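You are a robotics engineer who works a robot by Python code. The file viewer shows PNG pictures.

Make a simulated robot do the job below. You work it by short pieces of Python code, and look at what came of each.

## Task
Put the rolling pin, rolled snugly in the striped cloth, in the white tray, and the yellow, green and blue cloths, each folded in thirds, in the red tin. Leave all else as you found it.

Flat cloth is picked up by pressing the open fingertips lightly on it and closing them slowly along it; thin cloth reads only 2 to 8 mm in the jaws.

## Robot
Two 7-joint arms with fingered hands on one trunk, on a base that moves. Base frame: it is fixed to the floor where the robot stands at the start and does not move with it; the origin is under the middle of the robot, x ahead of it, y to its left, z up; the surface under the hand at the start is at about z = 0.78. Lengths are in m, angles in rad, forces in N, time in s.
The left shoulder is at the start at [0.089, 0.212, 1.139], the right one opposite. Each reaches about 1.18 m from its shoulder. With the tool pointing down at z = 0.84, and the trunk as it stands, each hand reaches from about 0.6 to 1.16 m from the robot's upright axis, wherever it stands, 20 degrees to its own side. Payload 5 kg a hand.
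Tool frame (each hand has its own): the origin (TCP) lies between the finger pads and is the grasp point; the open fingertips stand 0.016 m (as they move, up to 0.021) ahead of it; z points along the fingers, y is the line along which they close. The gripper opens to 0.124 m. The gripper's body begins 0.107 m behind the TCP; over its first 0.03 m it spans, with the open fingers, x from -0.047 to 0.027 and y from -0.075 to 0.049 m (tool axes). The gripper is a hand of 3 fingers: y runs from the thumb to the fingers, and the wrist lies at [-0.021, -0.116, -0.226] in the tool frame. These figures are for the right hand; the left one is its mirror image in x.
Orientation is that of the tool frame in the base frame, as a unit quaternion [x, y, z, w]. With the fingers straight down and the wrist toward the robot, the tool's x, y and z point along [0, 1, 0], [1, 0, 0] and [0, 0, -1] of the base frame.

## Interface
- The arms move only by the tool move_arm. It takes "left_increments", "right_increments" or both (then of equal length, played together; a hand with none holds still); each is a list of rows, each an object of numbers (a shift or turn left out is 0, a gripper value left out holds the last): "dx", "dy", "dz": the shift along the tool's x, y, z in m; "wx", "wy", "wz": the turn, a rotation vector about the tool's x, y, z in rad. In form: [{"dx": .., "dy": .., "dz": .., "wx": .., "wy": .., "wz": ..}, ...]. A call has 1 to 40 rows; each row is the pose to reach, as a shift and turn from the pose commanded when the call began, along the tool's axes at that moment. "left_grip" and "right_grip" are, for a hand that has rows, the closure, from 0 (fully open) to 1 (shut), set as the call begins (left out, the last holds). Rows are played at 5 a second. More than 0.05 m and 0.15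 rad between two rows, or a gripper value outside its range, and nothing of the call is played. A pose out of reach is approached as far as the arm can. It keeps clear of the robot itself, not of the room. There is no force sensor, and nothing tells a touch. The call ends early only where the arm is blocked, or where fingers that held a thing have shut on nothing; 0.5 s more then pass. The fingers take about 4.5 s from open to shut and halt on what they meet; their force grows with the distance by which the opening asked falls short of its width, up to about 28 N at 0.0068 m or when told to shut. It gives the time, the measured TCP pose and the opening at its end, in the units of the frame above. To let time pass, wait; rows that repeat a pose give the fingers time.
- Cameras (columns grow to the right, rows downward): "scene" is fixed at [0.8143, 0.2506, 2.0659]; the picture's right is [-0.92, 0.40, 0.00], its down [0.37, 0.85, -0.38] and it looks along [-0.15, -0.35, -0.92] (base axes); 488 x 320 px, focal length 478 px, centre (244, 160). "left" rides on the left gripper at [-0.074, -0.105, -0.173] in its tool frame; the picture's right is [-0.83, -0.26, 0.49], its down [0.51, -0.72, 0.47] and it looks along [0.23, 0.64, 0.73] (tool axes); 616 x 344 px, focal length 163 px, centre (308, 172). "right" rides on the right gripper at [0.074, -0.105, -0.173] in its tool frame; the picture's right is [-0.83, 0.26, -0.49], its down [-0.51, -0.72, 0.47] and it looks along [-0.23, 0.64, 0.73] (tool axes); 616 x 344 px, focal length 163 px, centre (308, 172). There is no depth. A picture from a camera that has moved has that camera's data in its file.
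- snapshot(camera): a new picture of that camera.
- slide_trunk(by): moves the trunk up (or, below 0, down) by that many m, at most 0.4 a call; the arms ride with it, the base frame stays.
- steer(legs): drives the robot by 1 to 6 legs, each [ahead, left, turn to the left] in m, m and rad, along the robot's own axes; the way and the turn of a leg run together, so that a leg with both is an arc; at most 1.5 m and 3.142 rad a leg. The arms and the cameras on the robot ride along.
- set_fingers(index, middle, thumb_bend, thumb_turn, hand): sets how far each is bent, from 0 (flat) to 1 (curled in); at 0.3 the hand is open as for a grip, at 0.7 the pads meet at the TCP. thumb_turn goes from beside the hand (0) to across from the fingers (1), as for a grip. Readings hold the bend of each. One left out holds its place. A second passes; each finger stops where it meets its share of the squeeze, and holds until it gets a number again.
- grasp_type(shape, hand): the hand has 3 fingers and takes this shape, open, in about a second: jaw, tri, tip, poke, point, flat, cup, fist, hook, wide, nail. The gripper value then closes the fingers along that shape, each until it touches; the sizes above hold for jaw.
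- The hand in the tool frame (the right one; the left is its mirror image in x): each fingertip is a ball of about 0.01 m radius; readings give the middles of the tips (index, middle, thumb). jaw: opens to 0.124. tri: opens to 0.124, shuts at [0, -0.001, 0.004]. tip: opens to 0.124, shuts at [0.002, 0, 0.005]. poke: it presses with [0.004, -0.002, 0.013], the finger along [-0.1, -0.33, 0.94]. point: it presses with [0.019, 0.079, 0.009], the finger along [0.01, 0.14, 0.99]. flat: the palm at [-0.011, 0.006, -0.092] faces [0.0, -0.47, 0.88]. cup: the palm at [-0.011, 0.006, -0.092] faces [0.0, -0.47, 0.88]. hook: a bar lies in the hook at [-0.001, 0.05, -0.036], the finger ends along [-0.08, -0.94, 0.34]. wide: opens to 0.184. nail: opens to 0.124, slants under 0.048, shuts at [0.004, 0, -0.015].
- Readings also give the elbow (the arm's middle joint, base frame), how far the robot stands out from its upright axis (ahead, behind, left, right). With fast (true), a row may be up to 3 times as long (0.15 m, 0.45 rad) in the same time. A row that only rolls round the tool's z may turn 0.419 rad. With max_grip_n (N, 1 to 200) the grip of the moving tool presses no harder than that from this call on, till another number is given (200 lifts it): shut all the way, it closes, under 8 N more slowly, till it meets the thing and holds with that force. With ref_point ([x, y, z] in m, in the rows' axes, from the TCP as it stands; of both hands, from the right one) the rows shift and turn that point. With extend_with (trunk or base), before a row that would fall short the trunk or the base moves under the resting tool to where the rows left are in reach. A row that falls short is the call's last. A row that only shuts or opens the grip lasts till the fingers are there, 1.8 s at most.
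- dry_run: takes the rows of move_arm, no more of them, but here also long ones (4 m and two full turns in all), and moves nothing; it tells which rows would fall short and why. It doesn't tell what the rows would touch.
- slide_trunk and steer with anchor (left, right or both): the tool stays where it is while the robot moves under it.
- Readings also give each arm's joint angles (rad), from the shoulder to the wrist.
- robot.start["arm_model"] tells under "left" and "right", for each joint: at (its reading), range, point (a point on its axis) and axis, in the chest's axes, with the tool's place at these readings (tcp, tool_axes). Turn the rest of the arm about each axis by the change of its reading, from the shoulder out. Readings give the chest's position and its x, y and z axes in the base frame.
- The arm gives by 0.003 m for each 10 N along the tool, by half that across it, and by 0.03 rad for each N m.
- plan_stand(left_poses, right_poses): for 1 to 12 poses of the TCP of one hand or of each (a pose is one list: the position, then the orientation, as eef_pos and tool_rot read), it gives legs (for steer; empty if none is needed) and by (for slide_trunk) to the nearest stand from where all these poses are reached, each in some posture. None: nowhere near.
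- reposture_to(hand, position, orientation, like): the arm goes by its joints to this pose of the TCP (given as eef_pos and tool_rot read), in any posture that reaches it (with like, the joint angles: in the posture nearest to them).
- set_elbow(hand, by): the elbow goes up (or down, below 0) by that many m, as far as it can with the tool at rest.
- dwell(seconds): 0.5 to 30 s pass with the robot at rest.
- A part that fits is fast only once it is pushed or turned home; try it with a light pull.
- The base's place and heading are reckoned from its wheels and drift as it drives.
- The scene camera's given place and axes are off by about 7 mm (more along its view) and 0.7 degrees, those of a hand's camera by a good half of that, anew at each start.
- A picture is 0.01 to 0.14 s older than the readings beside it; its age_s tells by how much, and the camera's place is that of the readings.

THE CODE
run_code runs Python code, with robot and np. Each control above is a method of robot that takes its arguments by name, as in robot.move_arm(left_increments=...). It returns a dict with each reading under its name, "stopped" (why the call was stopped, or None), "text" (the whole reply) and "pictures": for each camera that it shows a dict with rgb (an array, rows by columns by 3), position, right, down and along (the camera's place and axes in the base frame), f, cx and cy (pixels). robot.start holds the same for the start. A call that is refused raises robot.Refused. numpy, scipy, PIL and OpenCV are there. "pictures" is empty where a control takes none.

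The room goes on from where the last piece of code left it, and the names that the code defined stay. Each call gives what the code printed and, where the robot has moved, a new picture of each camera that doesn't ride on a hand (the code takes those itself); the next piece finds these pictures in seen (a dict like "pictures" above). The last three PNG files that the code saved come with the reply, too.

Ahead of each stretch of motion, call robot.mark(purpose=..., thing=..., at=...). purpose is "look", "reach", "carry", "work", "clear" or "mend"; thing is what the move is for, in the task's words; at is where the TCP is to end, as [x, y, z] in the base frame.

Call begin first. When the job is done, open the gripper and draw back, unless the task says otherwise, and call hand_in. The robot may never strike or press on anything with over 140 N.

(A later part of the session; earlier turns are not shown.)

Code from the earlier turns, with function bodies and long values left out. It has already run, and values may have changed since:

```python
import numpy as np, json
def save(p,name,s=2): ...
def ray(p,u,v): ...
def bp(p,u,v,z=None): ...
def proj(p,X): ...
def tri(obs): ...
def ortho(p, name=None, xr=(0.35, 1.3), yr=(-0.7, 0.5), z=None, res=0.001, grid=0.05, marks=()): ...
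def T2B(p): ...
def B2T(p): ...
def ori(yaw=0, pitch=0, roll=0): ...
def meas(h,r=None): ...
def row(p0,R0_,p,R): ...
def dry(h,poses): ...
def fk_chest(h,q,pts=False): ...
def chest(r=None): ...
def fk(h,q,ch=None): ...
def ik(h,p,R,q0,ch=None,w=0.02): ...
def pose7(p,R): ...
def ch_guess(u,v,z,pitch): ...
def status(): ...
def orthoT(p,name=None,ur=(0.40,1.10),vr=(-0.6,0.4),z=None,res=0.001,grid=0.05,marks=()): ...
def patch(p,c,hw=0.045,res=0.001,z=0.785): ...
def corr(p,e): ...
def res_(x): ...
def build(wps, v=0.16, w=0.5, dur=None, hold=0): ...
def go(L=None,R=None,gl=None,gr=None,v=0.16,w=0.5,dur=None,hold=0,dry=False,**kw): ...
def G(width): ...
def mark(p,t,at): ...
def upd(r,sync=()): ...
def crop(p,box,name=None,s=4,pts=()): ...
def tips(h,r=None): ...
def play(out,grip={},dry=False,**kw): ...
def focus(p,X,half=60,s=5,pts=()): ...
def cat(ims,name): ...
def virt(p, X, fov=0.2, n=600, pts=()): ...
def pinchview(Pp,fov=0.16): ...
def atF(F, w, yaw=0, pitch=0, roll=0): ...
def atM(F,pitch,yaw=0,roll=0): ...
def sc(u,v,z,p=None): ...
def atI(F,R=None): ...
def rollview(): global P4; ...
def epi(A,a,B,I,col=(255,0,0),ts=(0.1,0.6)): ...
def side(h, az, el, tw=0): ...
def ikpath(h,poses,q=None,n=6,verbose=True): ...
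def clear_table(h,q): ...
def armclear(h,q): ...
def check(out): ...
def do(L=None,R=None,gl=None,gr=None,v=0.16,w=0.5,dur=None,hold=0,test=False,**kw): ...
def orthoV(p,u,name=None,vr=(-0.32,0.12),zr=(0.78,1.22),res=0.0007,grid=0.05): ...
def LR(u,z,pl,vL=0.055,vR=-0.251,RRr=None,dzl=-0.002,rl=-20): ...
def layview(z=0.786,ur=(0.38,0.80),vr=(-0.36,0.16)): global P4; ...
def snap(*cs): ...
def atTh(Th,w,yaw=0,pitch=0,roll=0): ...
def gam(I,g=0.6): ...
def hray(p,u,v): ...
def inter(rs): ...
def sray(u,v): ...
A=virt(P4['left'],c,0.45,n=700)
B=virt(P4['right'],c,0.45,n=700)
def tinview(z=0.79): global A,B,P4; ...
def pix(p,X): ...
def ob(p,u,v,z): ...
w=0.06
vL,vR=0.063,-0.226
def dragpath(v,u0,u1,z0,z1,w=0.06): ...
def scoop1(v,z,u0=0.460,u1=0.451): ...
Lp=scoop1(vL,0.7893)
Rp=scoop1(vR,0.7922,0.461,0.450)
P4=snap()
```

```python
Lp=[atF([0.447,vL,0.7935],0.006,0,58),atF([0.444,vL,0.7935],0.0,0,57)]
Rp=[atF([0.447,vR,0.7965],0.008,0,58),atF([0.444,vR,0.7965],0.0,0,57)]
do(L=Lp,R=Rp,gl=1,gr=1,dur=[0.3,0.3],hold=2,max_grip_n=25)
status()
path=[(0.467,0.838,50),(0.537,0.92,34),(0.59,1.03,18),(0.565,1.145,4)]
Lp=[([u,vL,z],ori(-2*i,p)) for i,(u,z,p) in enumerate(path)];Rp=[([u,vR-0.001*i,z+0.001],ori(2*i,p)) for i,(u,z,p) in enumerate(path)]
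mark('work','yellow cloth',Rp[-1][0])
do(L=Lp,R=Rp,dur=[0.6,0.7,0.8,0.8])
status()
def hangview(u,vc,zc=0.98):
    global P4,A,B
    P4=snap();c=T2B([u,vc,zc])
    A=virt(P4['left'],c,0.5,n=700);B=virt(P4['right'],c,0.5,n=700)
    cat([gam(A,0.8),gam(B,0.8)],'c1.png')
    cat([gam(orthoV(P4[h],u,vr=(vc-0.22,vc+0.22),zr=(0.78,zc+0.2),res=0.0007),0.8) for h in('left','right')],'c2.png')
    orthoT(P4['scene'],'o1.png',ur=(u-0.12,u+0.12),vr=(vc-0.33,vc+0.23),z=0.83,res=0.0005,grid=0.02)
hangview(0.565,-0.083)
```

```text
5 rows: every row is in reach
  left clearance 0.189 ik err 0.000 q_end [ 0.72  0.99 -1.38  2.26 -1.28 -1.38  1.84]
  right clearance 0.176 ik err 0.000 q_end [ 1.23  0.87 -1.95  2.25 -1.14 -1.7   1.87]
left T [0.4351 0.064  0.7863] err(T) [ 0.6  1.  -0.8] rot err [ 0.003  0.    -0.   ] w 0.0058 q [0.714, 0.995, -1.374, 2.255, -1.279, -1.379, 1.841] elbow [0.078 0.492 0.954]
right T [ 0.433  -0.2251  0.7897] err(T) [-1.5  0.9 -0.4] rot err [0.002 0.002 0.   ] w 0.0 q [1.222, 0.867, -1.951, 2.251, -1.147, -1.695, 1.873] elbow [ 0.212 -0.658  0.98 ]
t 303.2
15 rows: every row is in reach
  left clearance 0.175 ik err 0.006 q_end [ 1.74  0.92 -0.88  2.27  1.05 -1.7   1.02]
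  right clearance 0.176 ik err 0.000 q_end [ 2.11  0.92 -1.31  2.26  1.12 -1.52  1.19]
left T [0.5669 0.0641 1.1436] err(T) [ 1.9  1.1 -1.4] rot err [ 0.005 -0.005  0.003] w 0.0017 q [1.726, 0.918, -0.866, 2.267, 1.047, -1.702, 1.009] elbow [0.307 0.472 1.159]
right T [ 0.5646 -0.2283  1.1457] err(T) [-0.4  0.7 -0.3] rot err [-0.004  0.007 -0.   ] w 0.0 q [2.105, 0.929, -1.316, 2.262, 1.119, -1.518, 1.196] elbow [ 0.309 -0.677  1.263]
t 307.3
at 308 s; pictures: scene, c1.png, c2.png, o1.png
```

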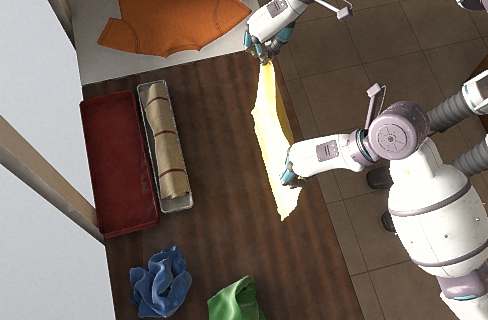

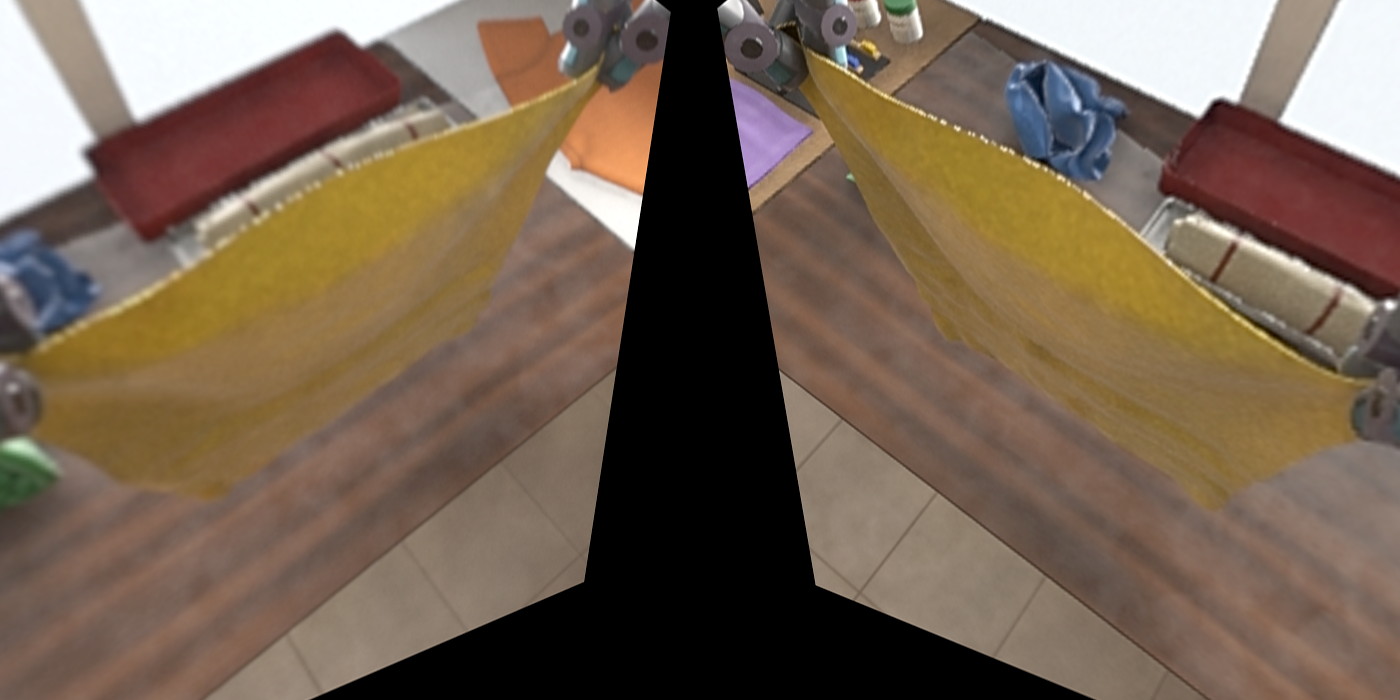

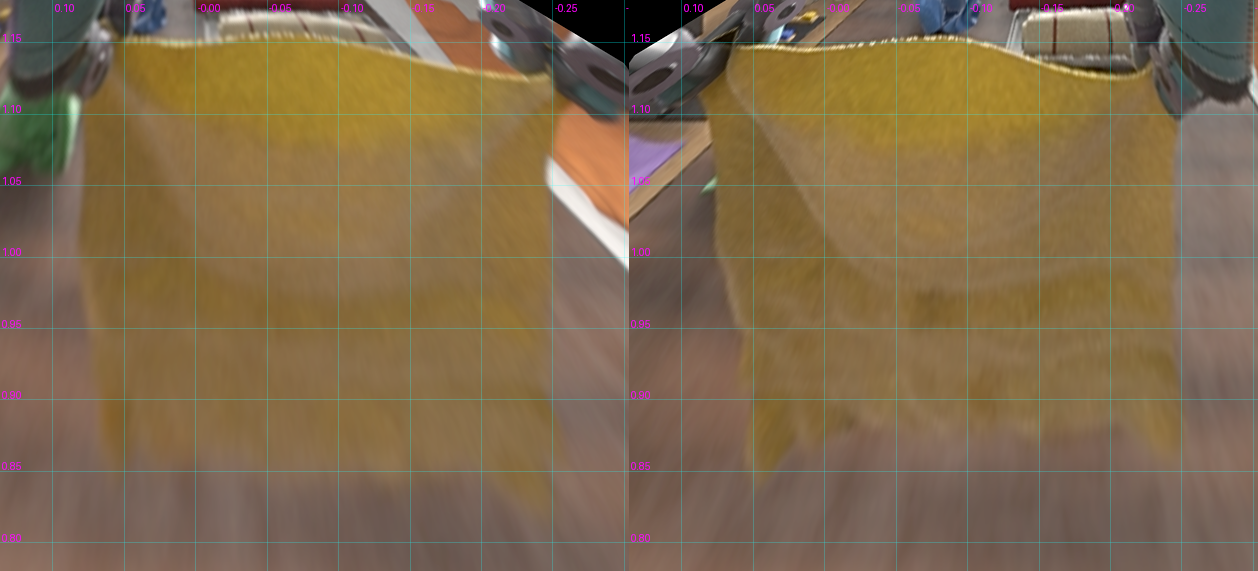

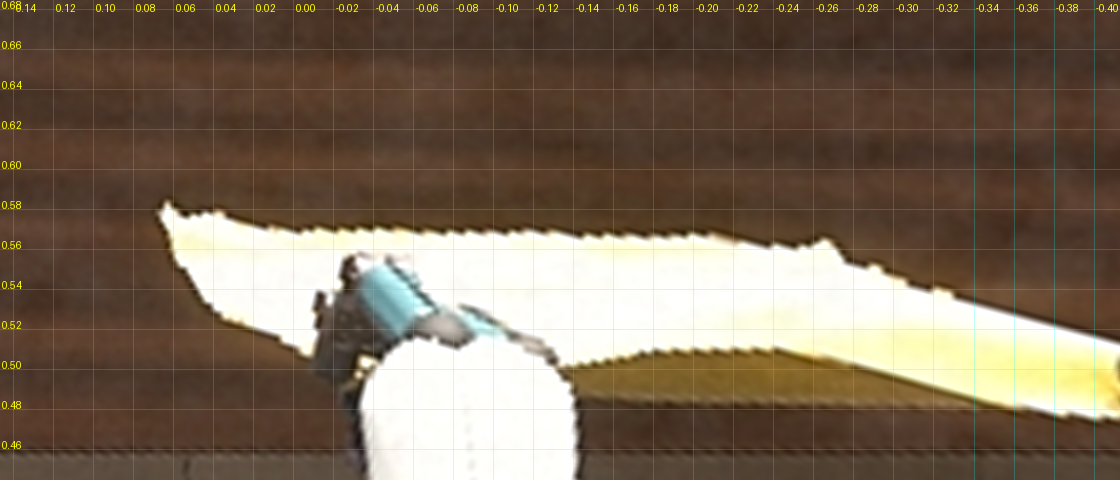

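```python
for nm,obs in [('BL',[(A.cam,215,500),(B.cam,250,343)]),('BR',[(A.cam,475,330),(B.cam,518,512)])]:
    X,e=tri(obs);print(nm,np.round(B2T(X),4),np.round(e,4))
vL,vR=0.058,-0.238
path=[(0.50,1.128,-9),(0.478,1.112,-14),(0.505,1.094,-10),(0.55,1.060,-4),(0.64,0.978,3),(0.728,0.897,10)]
Lp=[([u,vL,z],ori(-4,p)) for u,z,p in path];Rp=[([u,vR,z],ori(4,p)) for u,z,p in path]
mark('work','yellow cloth',Rp[-1][0])
do(L=Lp,R=Rp,dur=[0.6,0.45,0.5,0.55,0.9,1.0])
status()
layview(0.786,(0.44,0.84),(-0.34,0.14))
```

```text
BL [0.5848 0.0718 0.7749] [0.003 0.003]
BR [ 0.5779 -0.2656  0.7946] [0.0094 0.0094]
20 rows: every row is in reach
  left clearance 0.211 ik err 0.000 q_end [ 1.44  0.81 -1.09  1.91  0.53 -1.21  0.98]
  right clearance 0.241 ik err 0.000 q_end [ 1.78  0.82 -1.52  1.89  0.59 -1.11  1.22]
left T [0.7292 0.0591 0.8948] err(T) [ 1.2  1.1 -2.2] rot err [ 0.004 -0.001  0.001] w 0.0015 q [1.515, 0.836, -1.183, 1.901, 0.555, -1.178, 1.026] elbow [0.308 0.441 1.071]
right T [ 0.7277 -0.2375  0.8955] err(T) [-0.3  0.5 -1.5] rot err [-0.003  0.    -0.002] w 0.0 q [1.785, 0.817, -1.532, 1.895, 0.585, -1.101, 1.229] elbow [ 0.338 -0.639  1.144]
t 313.4
at 313 s; pictures: scene, o1.png, o2.png, o3.png
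```

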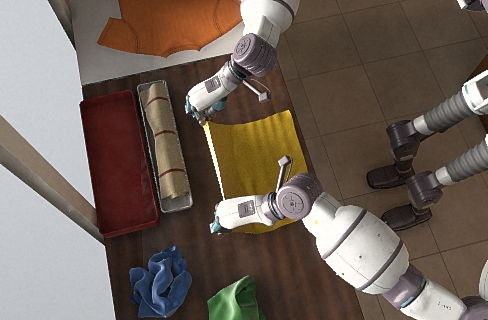

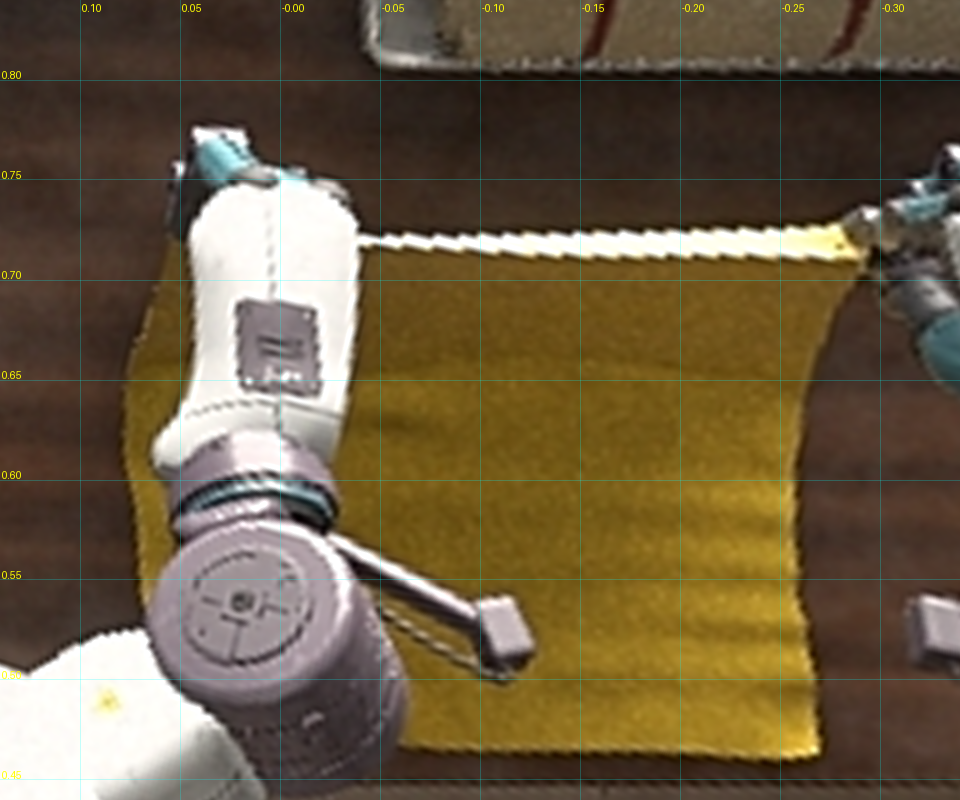

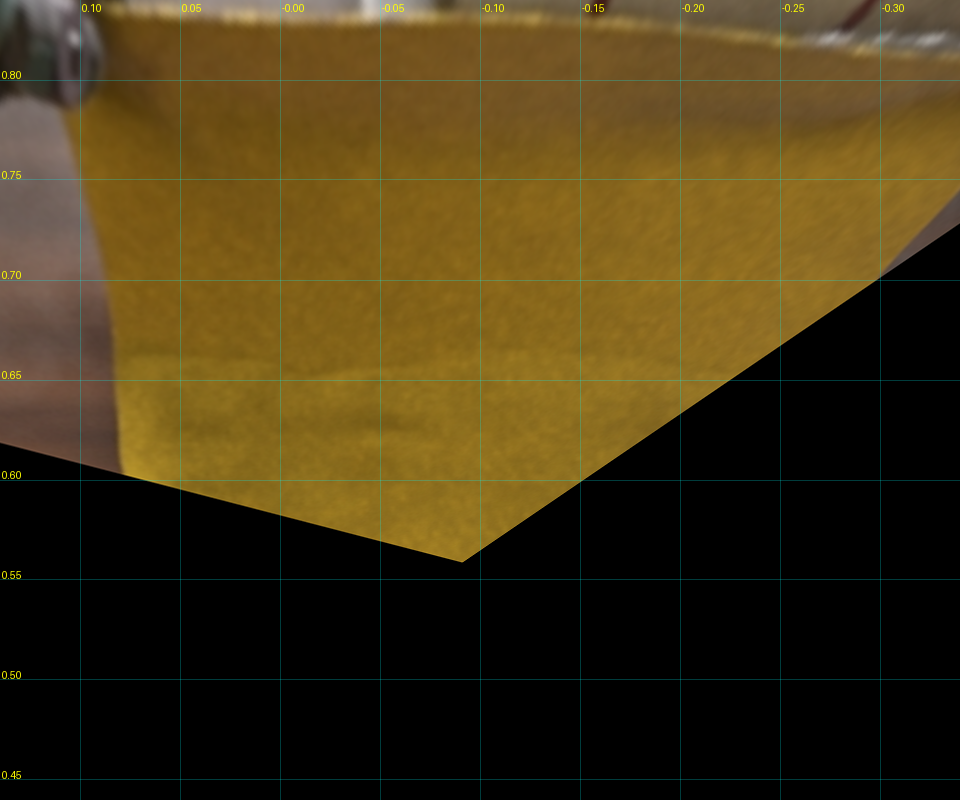

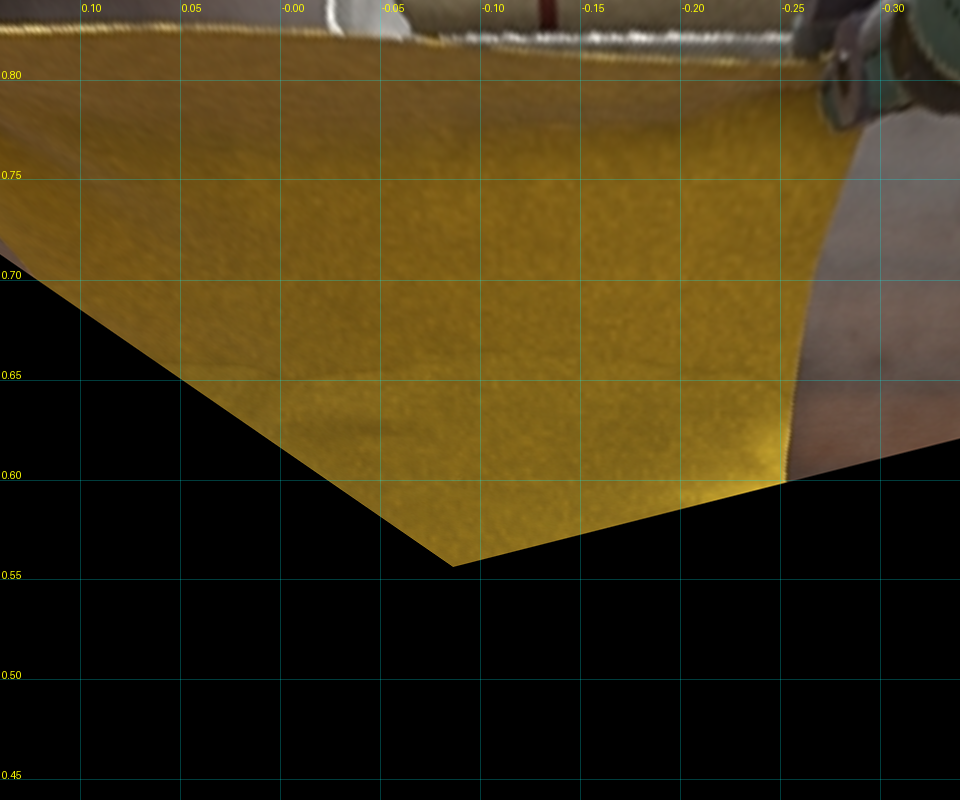

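```python
path=[(0.695,0.885,13),(0.662,0.866,22),(0.623,0.828,35)]
Lp=[([u+0.003,vL-0.001*(i+1),z],ori(-2,p)) for i,(u,z,p) in enumerate(path)];Rp=[([u,vR-0.001*(i+1),z],ori(2,p)) for i,(u,z,p) in enumerate(path)]
mark('work','yellow cloth',Rp[-1][0])
do(L=Lp,R=Rp,dur=[0.5,0.5,0.7])
status()
layview(0.79,(0.42,0.76),(-0.34,0.14))
```

```text
9 rows: every row is in reach
  left clearance 0.102 ik err 0.000 q_end [ 1.14  0.94 -1.23  2.17 -0.34 -1.13  1.5 ]
  right clearance 0.102 ik err 0.000 q_end [ 1.46  0.92 -1.61  2.16 -0.33 -1.22  1.68]
left T [0.6268 0.0549 0.8261] err(T) [ 0.8 -0.1 -1.9] rot err [ 0.01  -0.003 -0.005] w 0.0015 q [1.136, 0.941, -1.223, 2.164, -0.326, -1.129, 1.494] elbow [0.203 0.475 0.998]
right T [ 0.6222 -0.2401  0.8271] err(T) [-0.8  0.9 -0.9] rot err [ 0.005  0.003 -0.002] w 0.0 q [1.461, 0.923, -1.611, 2.164, -0.323, -1.22, 1.684] elbow [ 0.258 -0.675  1.058]
t 316.4
at 317 s; pictures: scene, o1.png, o2.png, o3.png
```

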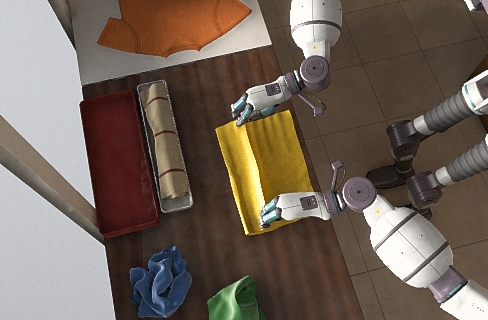

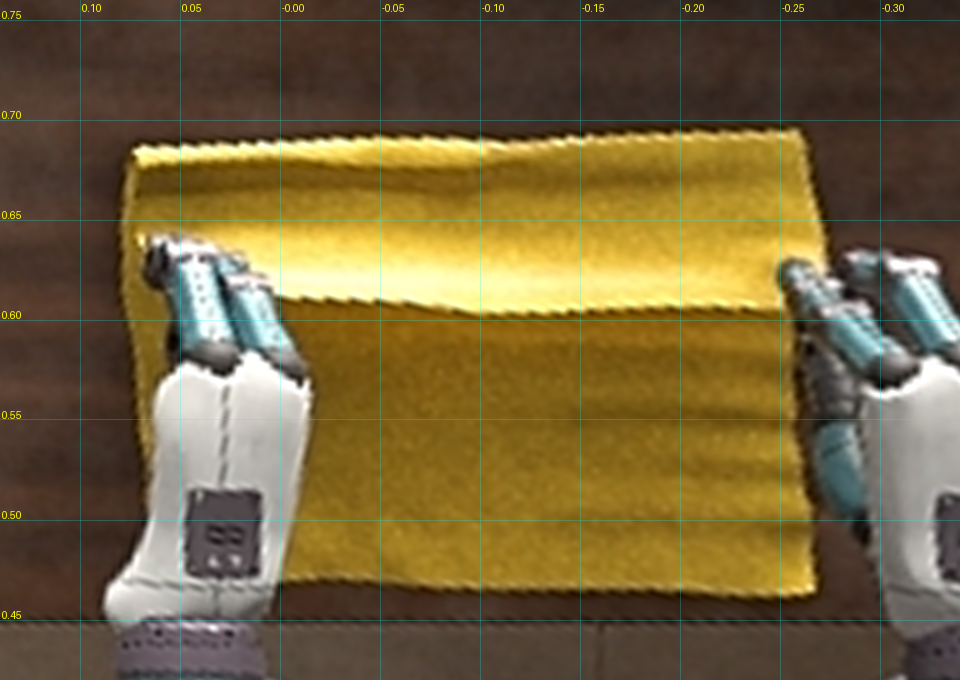

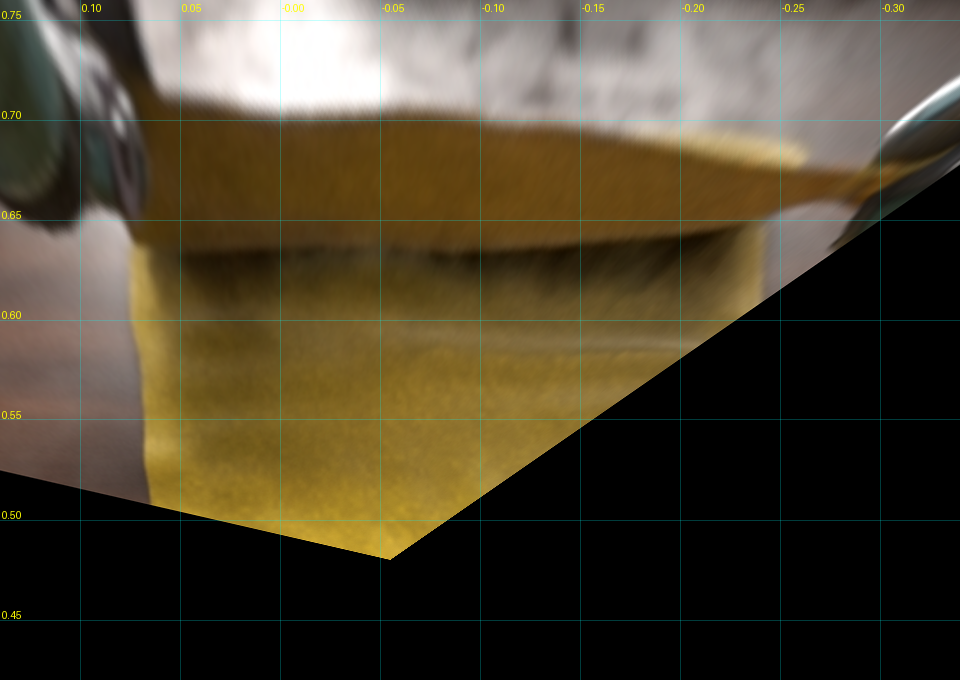

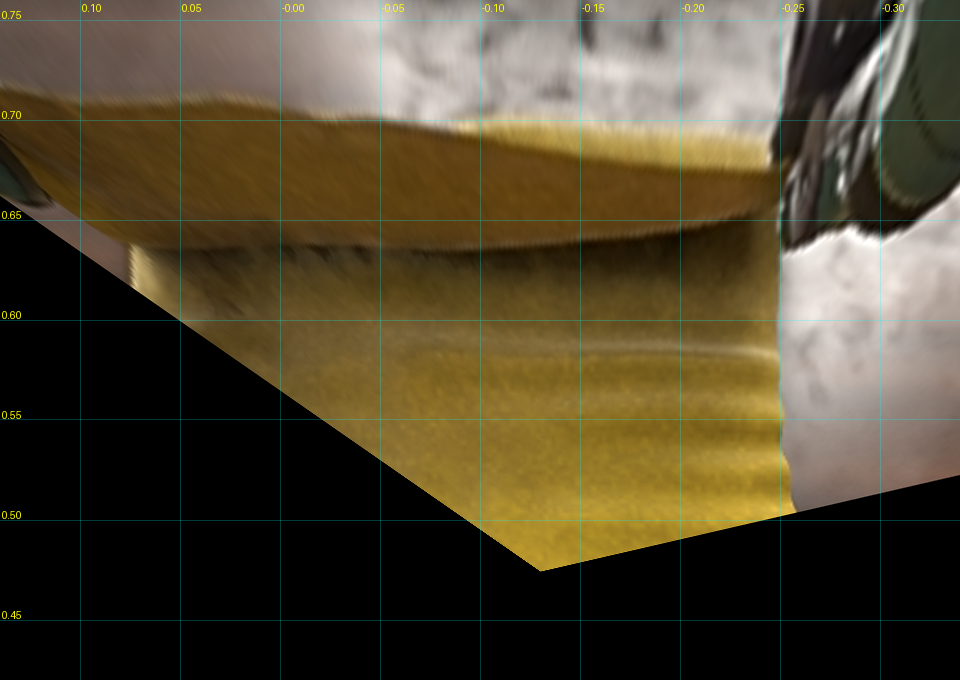

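```python
do(L=[([0.621,0.055,0.824],ori(-2,35))],R=[([0.598,-0.241,0.822],ori(2,35))],dur=[0.5])
w=0.06
Lp=[([0.619,0.056,0.826],ori(-2,32)),([0.575,0.060,0.824],ori(-1,22)),([0.54,0.058,0.828],ori(0,13)),atF([0.522,0.047,0.822],w,0,6)]
Rp=[([0.596,-0.242,0.825],ori(2,32)),([0.556,-0.246,0.823],ori(1,22)),([0.525,-0.246,0.827],ori(0,13)),atF([0.512,-0.244,0.822],w,0,6)]
mark('reach','yellow cloth',Rp[-1][0])
do(L=Lp,R=Rp,gl=G(w),gr=G(w),dur=[0.6,0.6,0.5,0.6])
status()
layview(0.787,(0.42,0.76),(-0.34,0.14))
```

```text
3 rows: every row is in reach
  left clearance 0.098 ik err 0.000 q_end [ 1.12  0.94 -1.23  2.17 -0.35 -1.13  1.5 ]
  right clearance 0.101 ik err 0.000 q_end [ 1.43  0.94 -1.62  2.21 -0.37 -1.26  1.7 ]
12 rows: every row is in reach
  left clearance 0.101 ik err 0.000 q_end [ 1.21  0.99 -1.22  2.41  0.27 -1.45  1.35]
  right clearance 0.104 ik err 0.000 q_end [ 1.52  1.   -1.58  2.42  0.28 -1.42  1.53]
left T [0.4815 0.0476 0.8206] err(T) [ 0.3  0.6 -1.6] rot err [ 0.007 -0.003  0.001] w 0.0585 q [1.211, 0.991, -1.232, 2.403, 0.272, -1.445, 1.351] elbow [0.207 0.491 1.028]
right T [ 0.4701 -0.2443  0.8218] err(T) [-1.2 -0.3 -0.4] rot err [ 0.004  0.001 -0.003] w 0.0604 q [1.529, 0.997, -1.593, 2.421, 0.288, -1.419, 1.532] elbow [ 0.246 -0.697  1.091]
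t 320.5
at 320 s; pictures: scene, o1.png, o2.png, o3.png
```

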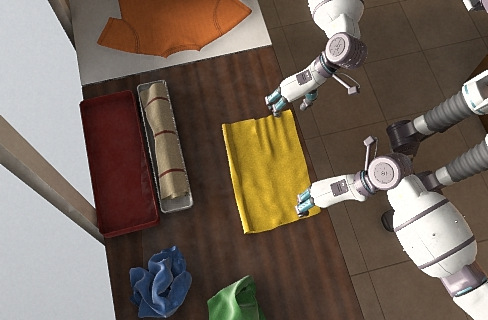

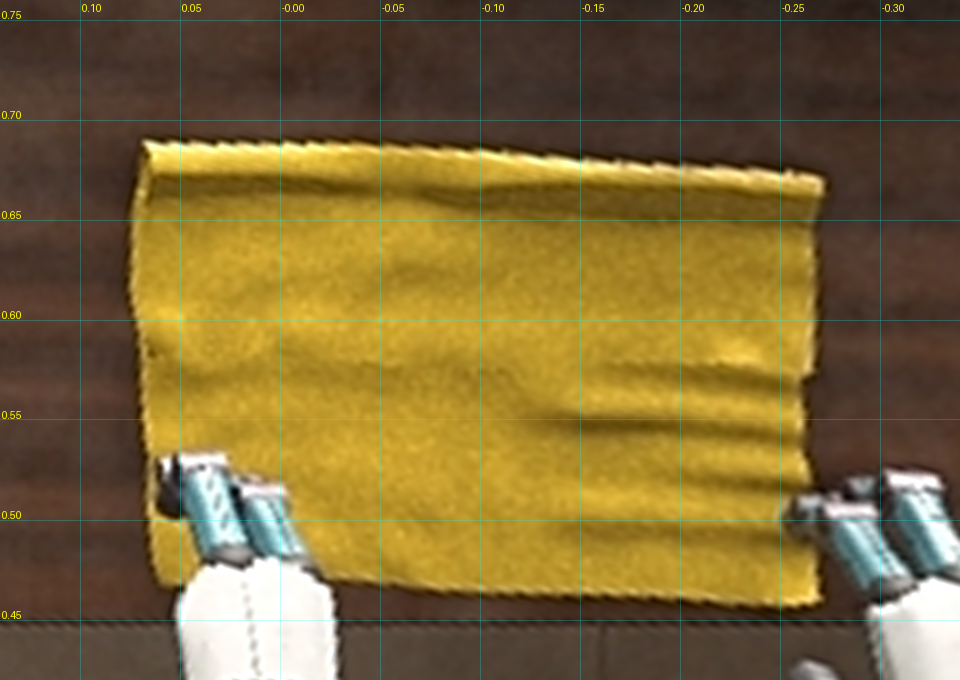

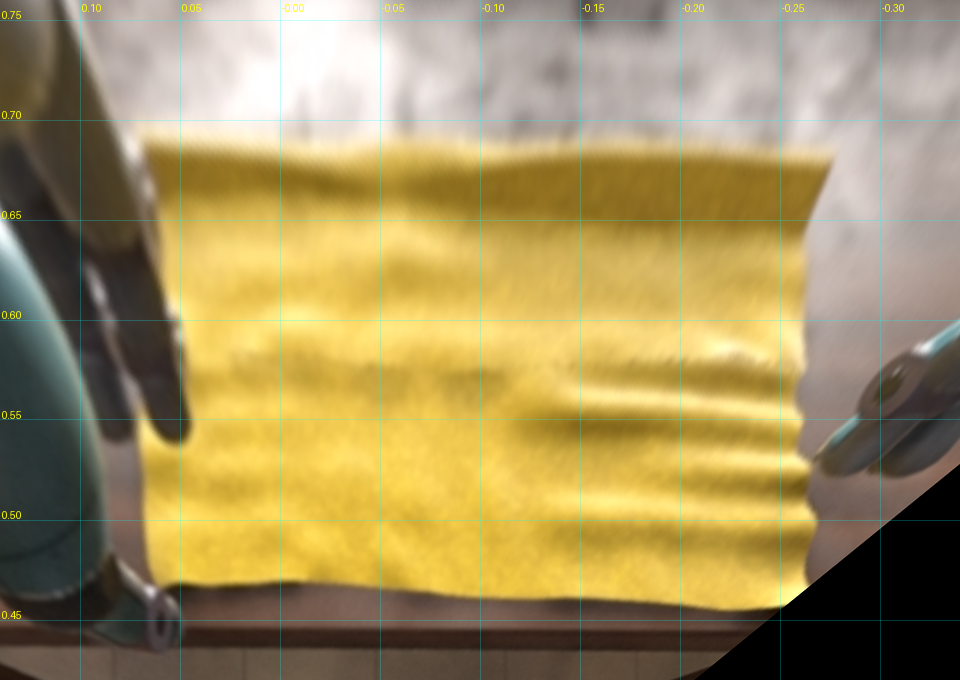

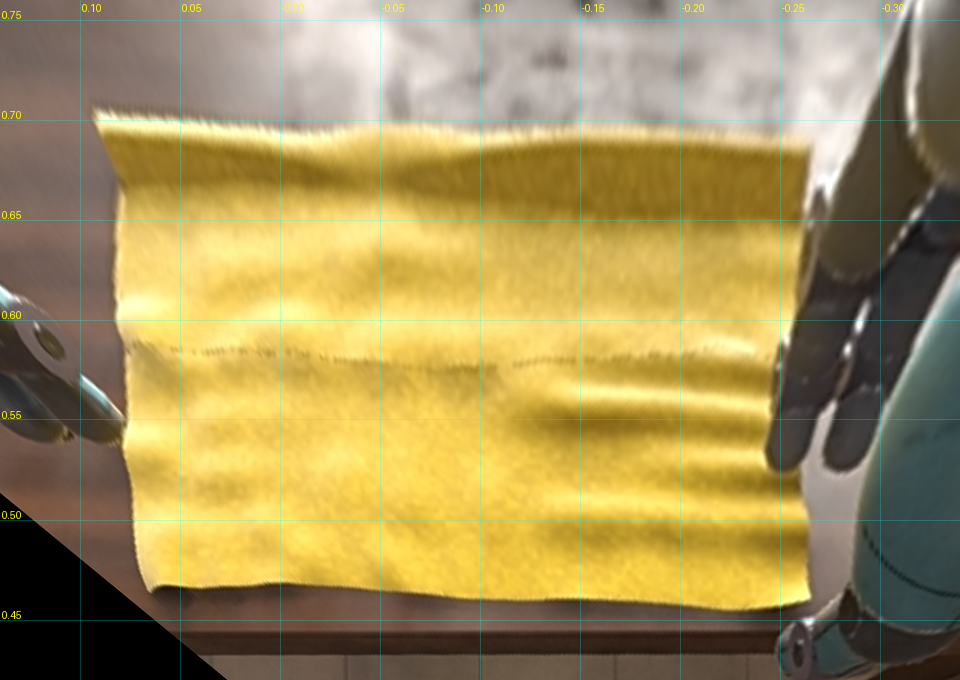

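```python
vL,vR=0.043,-0.245
w=0.06
Lp=[atF([0.509,vL,0.804],w,0,9),atF([0.506,vL,0.7910],w,0,10),atF([0.483,vL,0.7898],w,0,27),atF([0.460,vL,0.7888],w,0,48)]
Rp=[atF([0.497,vR,0.804],w,0,14),atF([0.493,vR,0.7915],w,0,17),atF([0.477,vR,0.7913],w,0,31),atF([0.461,vR,0.7912],w,0,48)]
mark('reach','yellow cloth',Rp[-1][0])
do(L=Lp,R=Rp,dur=[0.4,0.4,0.65,0.75])
status()
do(L=scoop1(vL,0.7893),R=scoop1(vR,0.7922,0.461,0.450),gl=G(0.022),gr=G(0.02),dur=[0.45,0.5,0.5])
status()
for h in('left','right'): print(h,[np.round(B2T(t),4) for t in tips(h)])
P4=snap();pinchview(P4,0.12)
orthoT(P4['scene'],'o1.png',ur=(0.38,0.70),vr=(-0.32,0.14),z=0.783,res=0.0004,grid=0.02)
```

```text
11 rows: every row is in reach
  left clearance 0.169 ik err 0.000 q_end [ 0.84  0.97 -1.51  2.28 -1.09 -1.42  1.78]
  right clearance 0.175 ik err 0.000 q_end [ 1.17  0.94 -1.86  2.28 -1.01 -1.58  1.87]
left T [0.43   0.0435 0.7631] err(T) [0.4 0.5 1.4] rot err [ 0.002 -0.001  0.001] w 0.0604 q [0.822, 0.967, -1.48, 2.281, -1.086, -1.41, 1.775] elbow [0.109 0.483 0.954]
right T [ 0.4293 -0.2445  0.7673] err(T) [-1.2  0.5  3.2] rot err [-0.011  0.005  0.001] w 0.0602 q [1.154, 0.941, -1.854, 2.283, -1.028, -1.573, 1.871] elbow [ 0.181 -0.681  0.989]
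t 323.1
8 rows: every row is in reach
  left clearance 0.189 ik err 0.000 q_end [ 0.81  0.94 -1.5   2.21 -1.29 -1.45  1.85]
  right clearance 0.187 ik err 0.000 q_end [ 1.14  0.91 -1.87  2.21 -1.2  -1.63  1.91]
left T [0.437  0.0436 0.775 ] err(T) [ 0.2  0.6 -0.1] rot err [ 0.007 -0.002 -0.001] w 0.0216 q [0.801, 0.944, -1.484, 2.217, -1.283, -1.438, 1.845] elbow [0.105 0.476 0.943]
right T [ 0.4347 -0.2449  0.7792] err(T) [-1.1  0.1  1.2] rot err [ 0.008  0.002 -0.002] w 0.0223 q [1.143, 0.916, -1.873, 2.224, -1.196, -1.632, 1.901] elbow [ 0.183 -0.673  0.978]
t 325.4
left [array([0.4514, 0.0341, 0.789 ]), array([0.4514, 0.0594, 0.7903]), array([0.4293, 0.0434, 0.7565])]
right [array([ 0.449 , -0.2362,  0.7927]), array([ 0.4494, -0.2606,  0.7937]), array([ 0.4277, -0.2448,  0.7645])]
at 326 s; pictures: scene, c1.png, c2.png, o1.png
```

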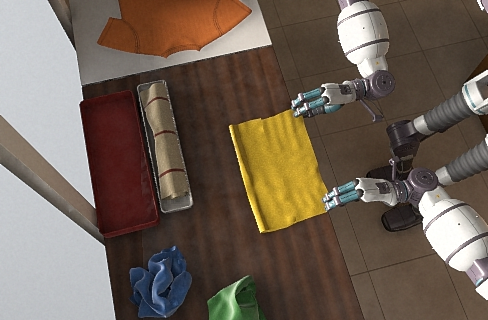

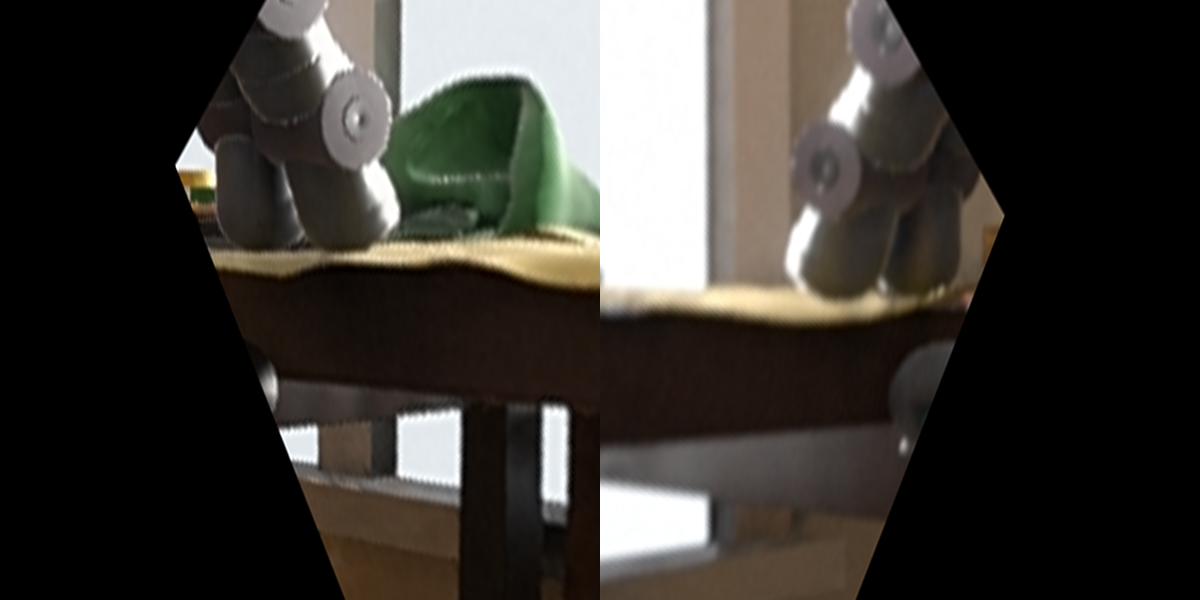

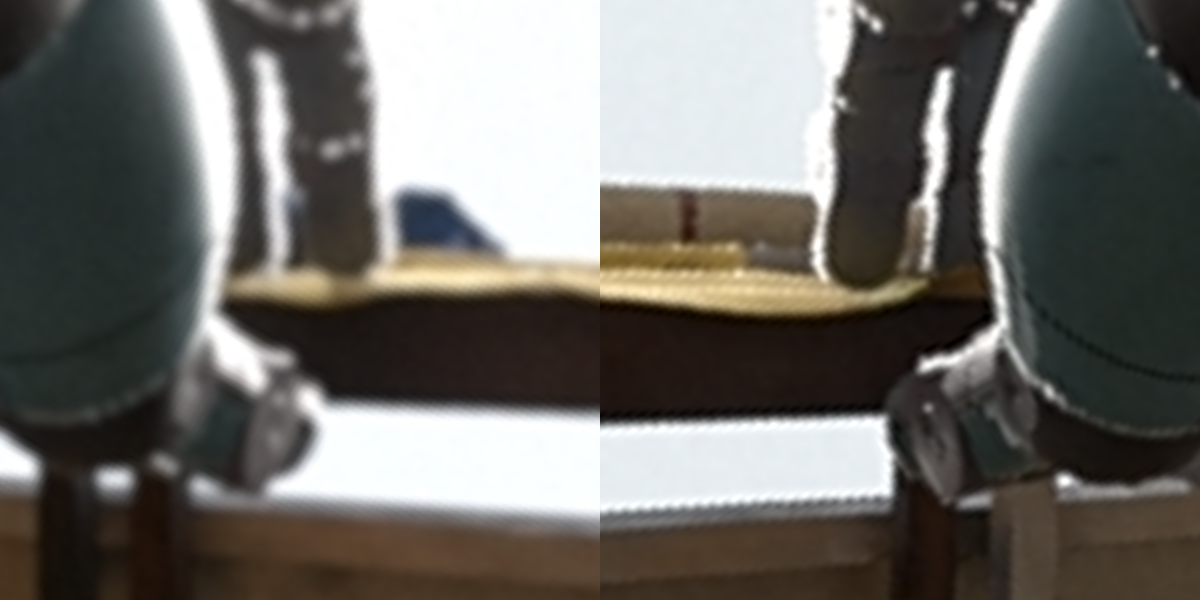

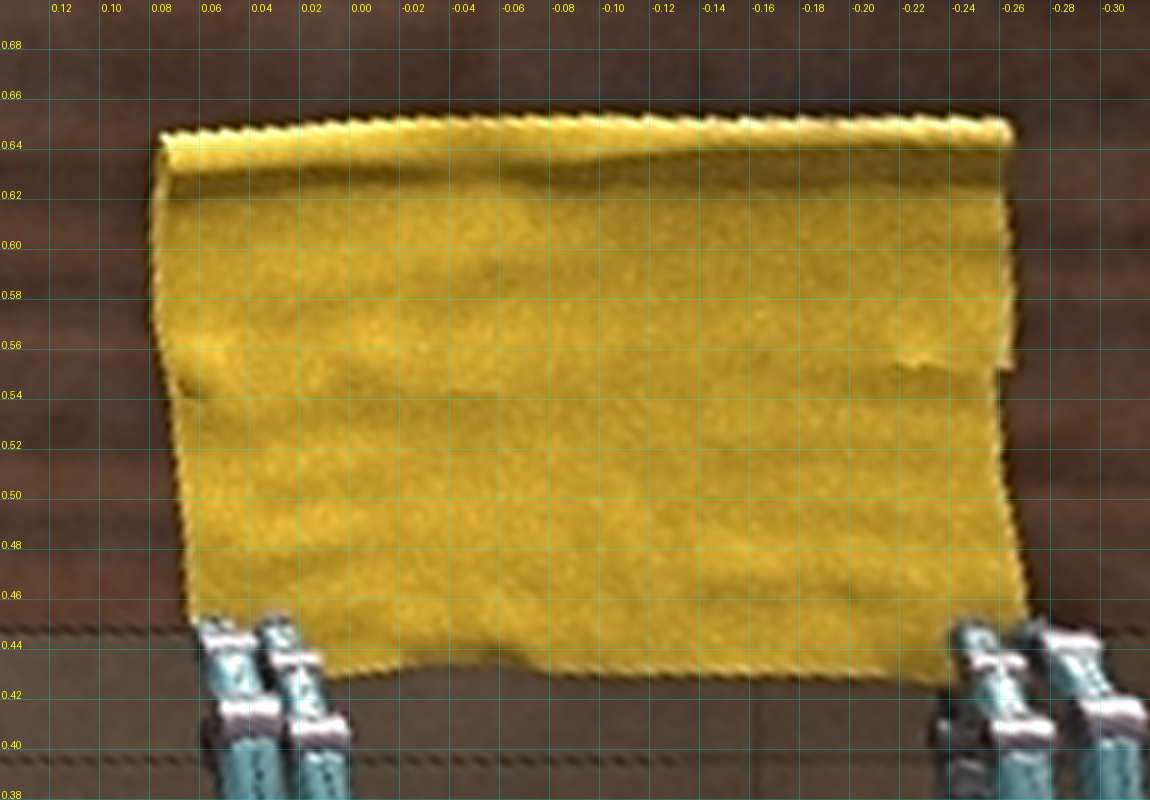

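```python
Lp=[atF([0.448,vL,0.7935],0.008,0,58),atF([0.445,vL,0.7930],0.0,0,57)]
Rp=[atF([0.447,vR,0.7965],0.008,0,58),atF([0.445,vR,0.7962],0.0,0,57)]
do(L=Lp,R=Rp,gl=1,gr=1,dur=[0.3,0.3],hold=2,max_grip_n=25)
status()
for pp in [(62,62,58,50,32,10,-10),(62,60,54,44,26,5,-12),(64,66,64,58,42,16,-10)]:
    pts=[(0.385,0.803),(0.338,0.825),(0.372,0.872),(0.428,0.893),(0.475,0.878),(0.500,0.850),(0.510,0.824)]
    Lp=[([u,vL,z],ori(0,p)) for (u,z),p in zip(pts,pp)];Rp=[([u-0.003,vR,z],ori(0,p)) for (u,z),p in zip(pts,pp)]
    print(pp);do(L=Lp,R=Rp,dur=[0.5,0.6,0.6,0.6,0.6,0.6,0.6],test=True)
```

```text
5 rows: every row is in reach
  left clearance 0.189 ik err 0.000 q_end [ 0.81  0.95 -1.48  2.25 -1.26 -1.44  1.82]
  right clearance 0.188 ik err 0.000 q_end [ 1.15  0.93 -1.87  2.25 -1.18 -1.63  1.88]
left T [0.4358 0.044  0.7869] err(T) [0.2 1.  0.3] rot err [-0.003 -0.     0.001] w 0.0 q [0.803, 0.956, -1.475, 2.248, -1.265, -1.436, 1.817] elbow [0.105 0.48  0.947]
right T [ 0.4342 -0.2447  0.7902] err(T) [-1.3  0.3  0.4] rot err [-0.     0.002  0.002] w 0.0 q [1.145, 0.929, -1.861, 2.255, -1.18, -1.625, 1.883] elbow [ 0.182 -0.677  0.982]
t 327.5
(62, 62, 58, 50, 32, 10, -10)
21 rows: left hand would fall short: row 10, 11, 12, 13, 14, 15, 16, 17, 18, 19, 20, 21 (row 10: joint 4 at its end (1 is at the shoulder); short by 0.005 m and 0.017 rad; another posture of the arm reaches the last pose; with extend_with the robot looks for a place from which the rows are in reach)
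right hand would fall short: row 10, 11, 12, 13, 14, 15, 16, 17, 18, 19, 20, 21 (row 10: joint 4 at its end (1 is at the shoulder); short by 0.008 m and 0.017 rad; another posture of the arm reaches the last pose; with extend_with the robot looks for a place from which the rows are in reach)
left fingertips at the last pose, as now bent (base frame): [[0.513, -0.046, 0.817], [0.515, -0.019, 0.817], [0.503, -0.032, 0.82]]
right fingertips at the last pose, as now bent (base frame): [[0.466, -0.311, 0.818], [0.461, -0.333, 0.82], [0.454, -0.319, 0.821]]
  left clearance 0.186 ik err 0.027 q_end [ 1.33  0.91 -1.17  2.24  0.68 -1.51  1.21]
  right clearance 0.188 ik err 0.027 q_end [ 1.31  0.89 -1.14  2.24  0.67 -1.52  1.19]
(62, 60, 54, 44, 26, 5, -12)
21 rows: left hand would fall short: row 9, 10, 11, 12, 13, 14, 15, 16, 17, 18, 19, 20, 21 (row 9: joint 4 at its end (1 is at the shoulder); short by 0.01 m and 0.035 rad; another posture of the arm reaches the last pose; with extend_with the robot looks for a place from which the rows are in reach)
right hand would fall short: row 9, 10, 11, 12, 13, 14, 15, 16, 17, 18, 19, 20, 21 (row 9: joint 4 at its end (1 is at the shoulder); short by 0.01 m and 0.035 rad; another posture of the arm reaches the last pose; with extend_with the robot looks for a place from which the rows are in reach)
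left fingertips at the last pose, as now bent (base frame): [[0.513, -0.045, 0.817], [0.513, -0.018, 0.819], [0.504, -0.032, 0.821]]
right fingertips at the last pose, as now bent (base frame): [[0.465, -0.311, 0.818], [0.46, -0.334, 0.82], [0.454, -0.319, 0.822]]
  left clearance 0.191 ik err 0.035 q_end [ 1.35  0.91 -1.18  2.22  0.73 -1.51  1.2 ]
  right clearance 0.181 ik err 0.034 q_end [ 1.22  0.85 -1.02  2.22  0.68 -1.58  1.12]
(64, 66, 64, 58, 42, 16, -10)
26 rows: every row is in reach
  left clearance 0.185 ik err 0.013 q_end [ 1.32  0.91 -1.15  2.24  0.68 -1.51  1.2 ]
  right clearance 0.188 ik err 0.012 q_end [ 1.47  0.92 -1.33  2.24  0.71 -1.45  1.27]
at 328 s; pictures: scene
```

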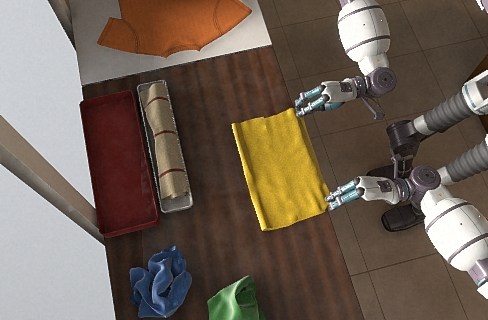

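```python
Lp=[([0.39,vL,0.802],ori(0,62)),([0.342,vL,0.818],ori(0,66))];Rp=[([0.386,vR-0.001,0.804],ori(0,62)),([0.335,vR-0.002,0.820],ori(0,66))]
mark('work','yellow cloth',Rp[-1][0])
do(L=Lp,R=Rp,dur=[0.6,0.7])
status()
P4=snap()
c=T2B([0.43,-0.10,0.80])
cat([gam(virt(P4[h],c,0.42,n=700),0.8) for h in('left','right')],'c1.png')
orthoT(P4['scene'],'o1.png',ur=(0.28,0.60),vr=(-0.32,0.14),z=0.786,res=0.0004,grid=0.02)
```

```text
7 rows: every row is in reach
  left clearance 0.201 ik err 0.000 q_end [ 0.68  0.97 -1.57  2.3  -1.59 -1.58  1.81]
  right clearance 0.199 ik err 0.000 q_end [ 1.02  0.93 -1.96  2.31 -1.53 -1.79  1.81]
left T [0.3424 0.0435 0.8177] err(T) [ 0.4  0.5 -0.3] rot err [ 0.01  -0.003 -0.001] w 0.0 q [0.686, 0.976, -1.576, 2.306, -1.583, -1.583, 1.813] elbow [0.065 0.486 0.944]
right T [ 0.3341 -0.2474  0.82  ] err(T) [-0.9 -0.4  0. ] rot err [ 0.005  0.001 -0.004] w 0.0 q [0.967, 0.948, -1.908, 2.311, -1.539, -1.752, 1.806] elbow [ 0.129 -0.682  0.959]
t 329.9
at 330 s; pictures: scene, c1.png, o1.png
```

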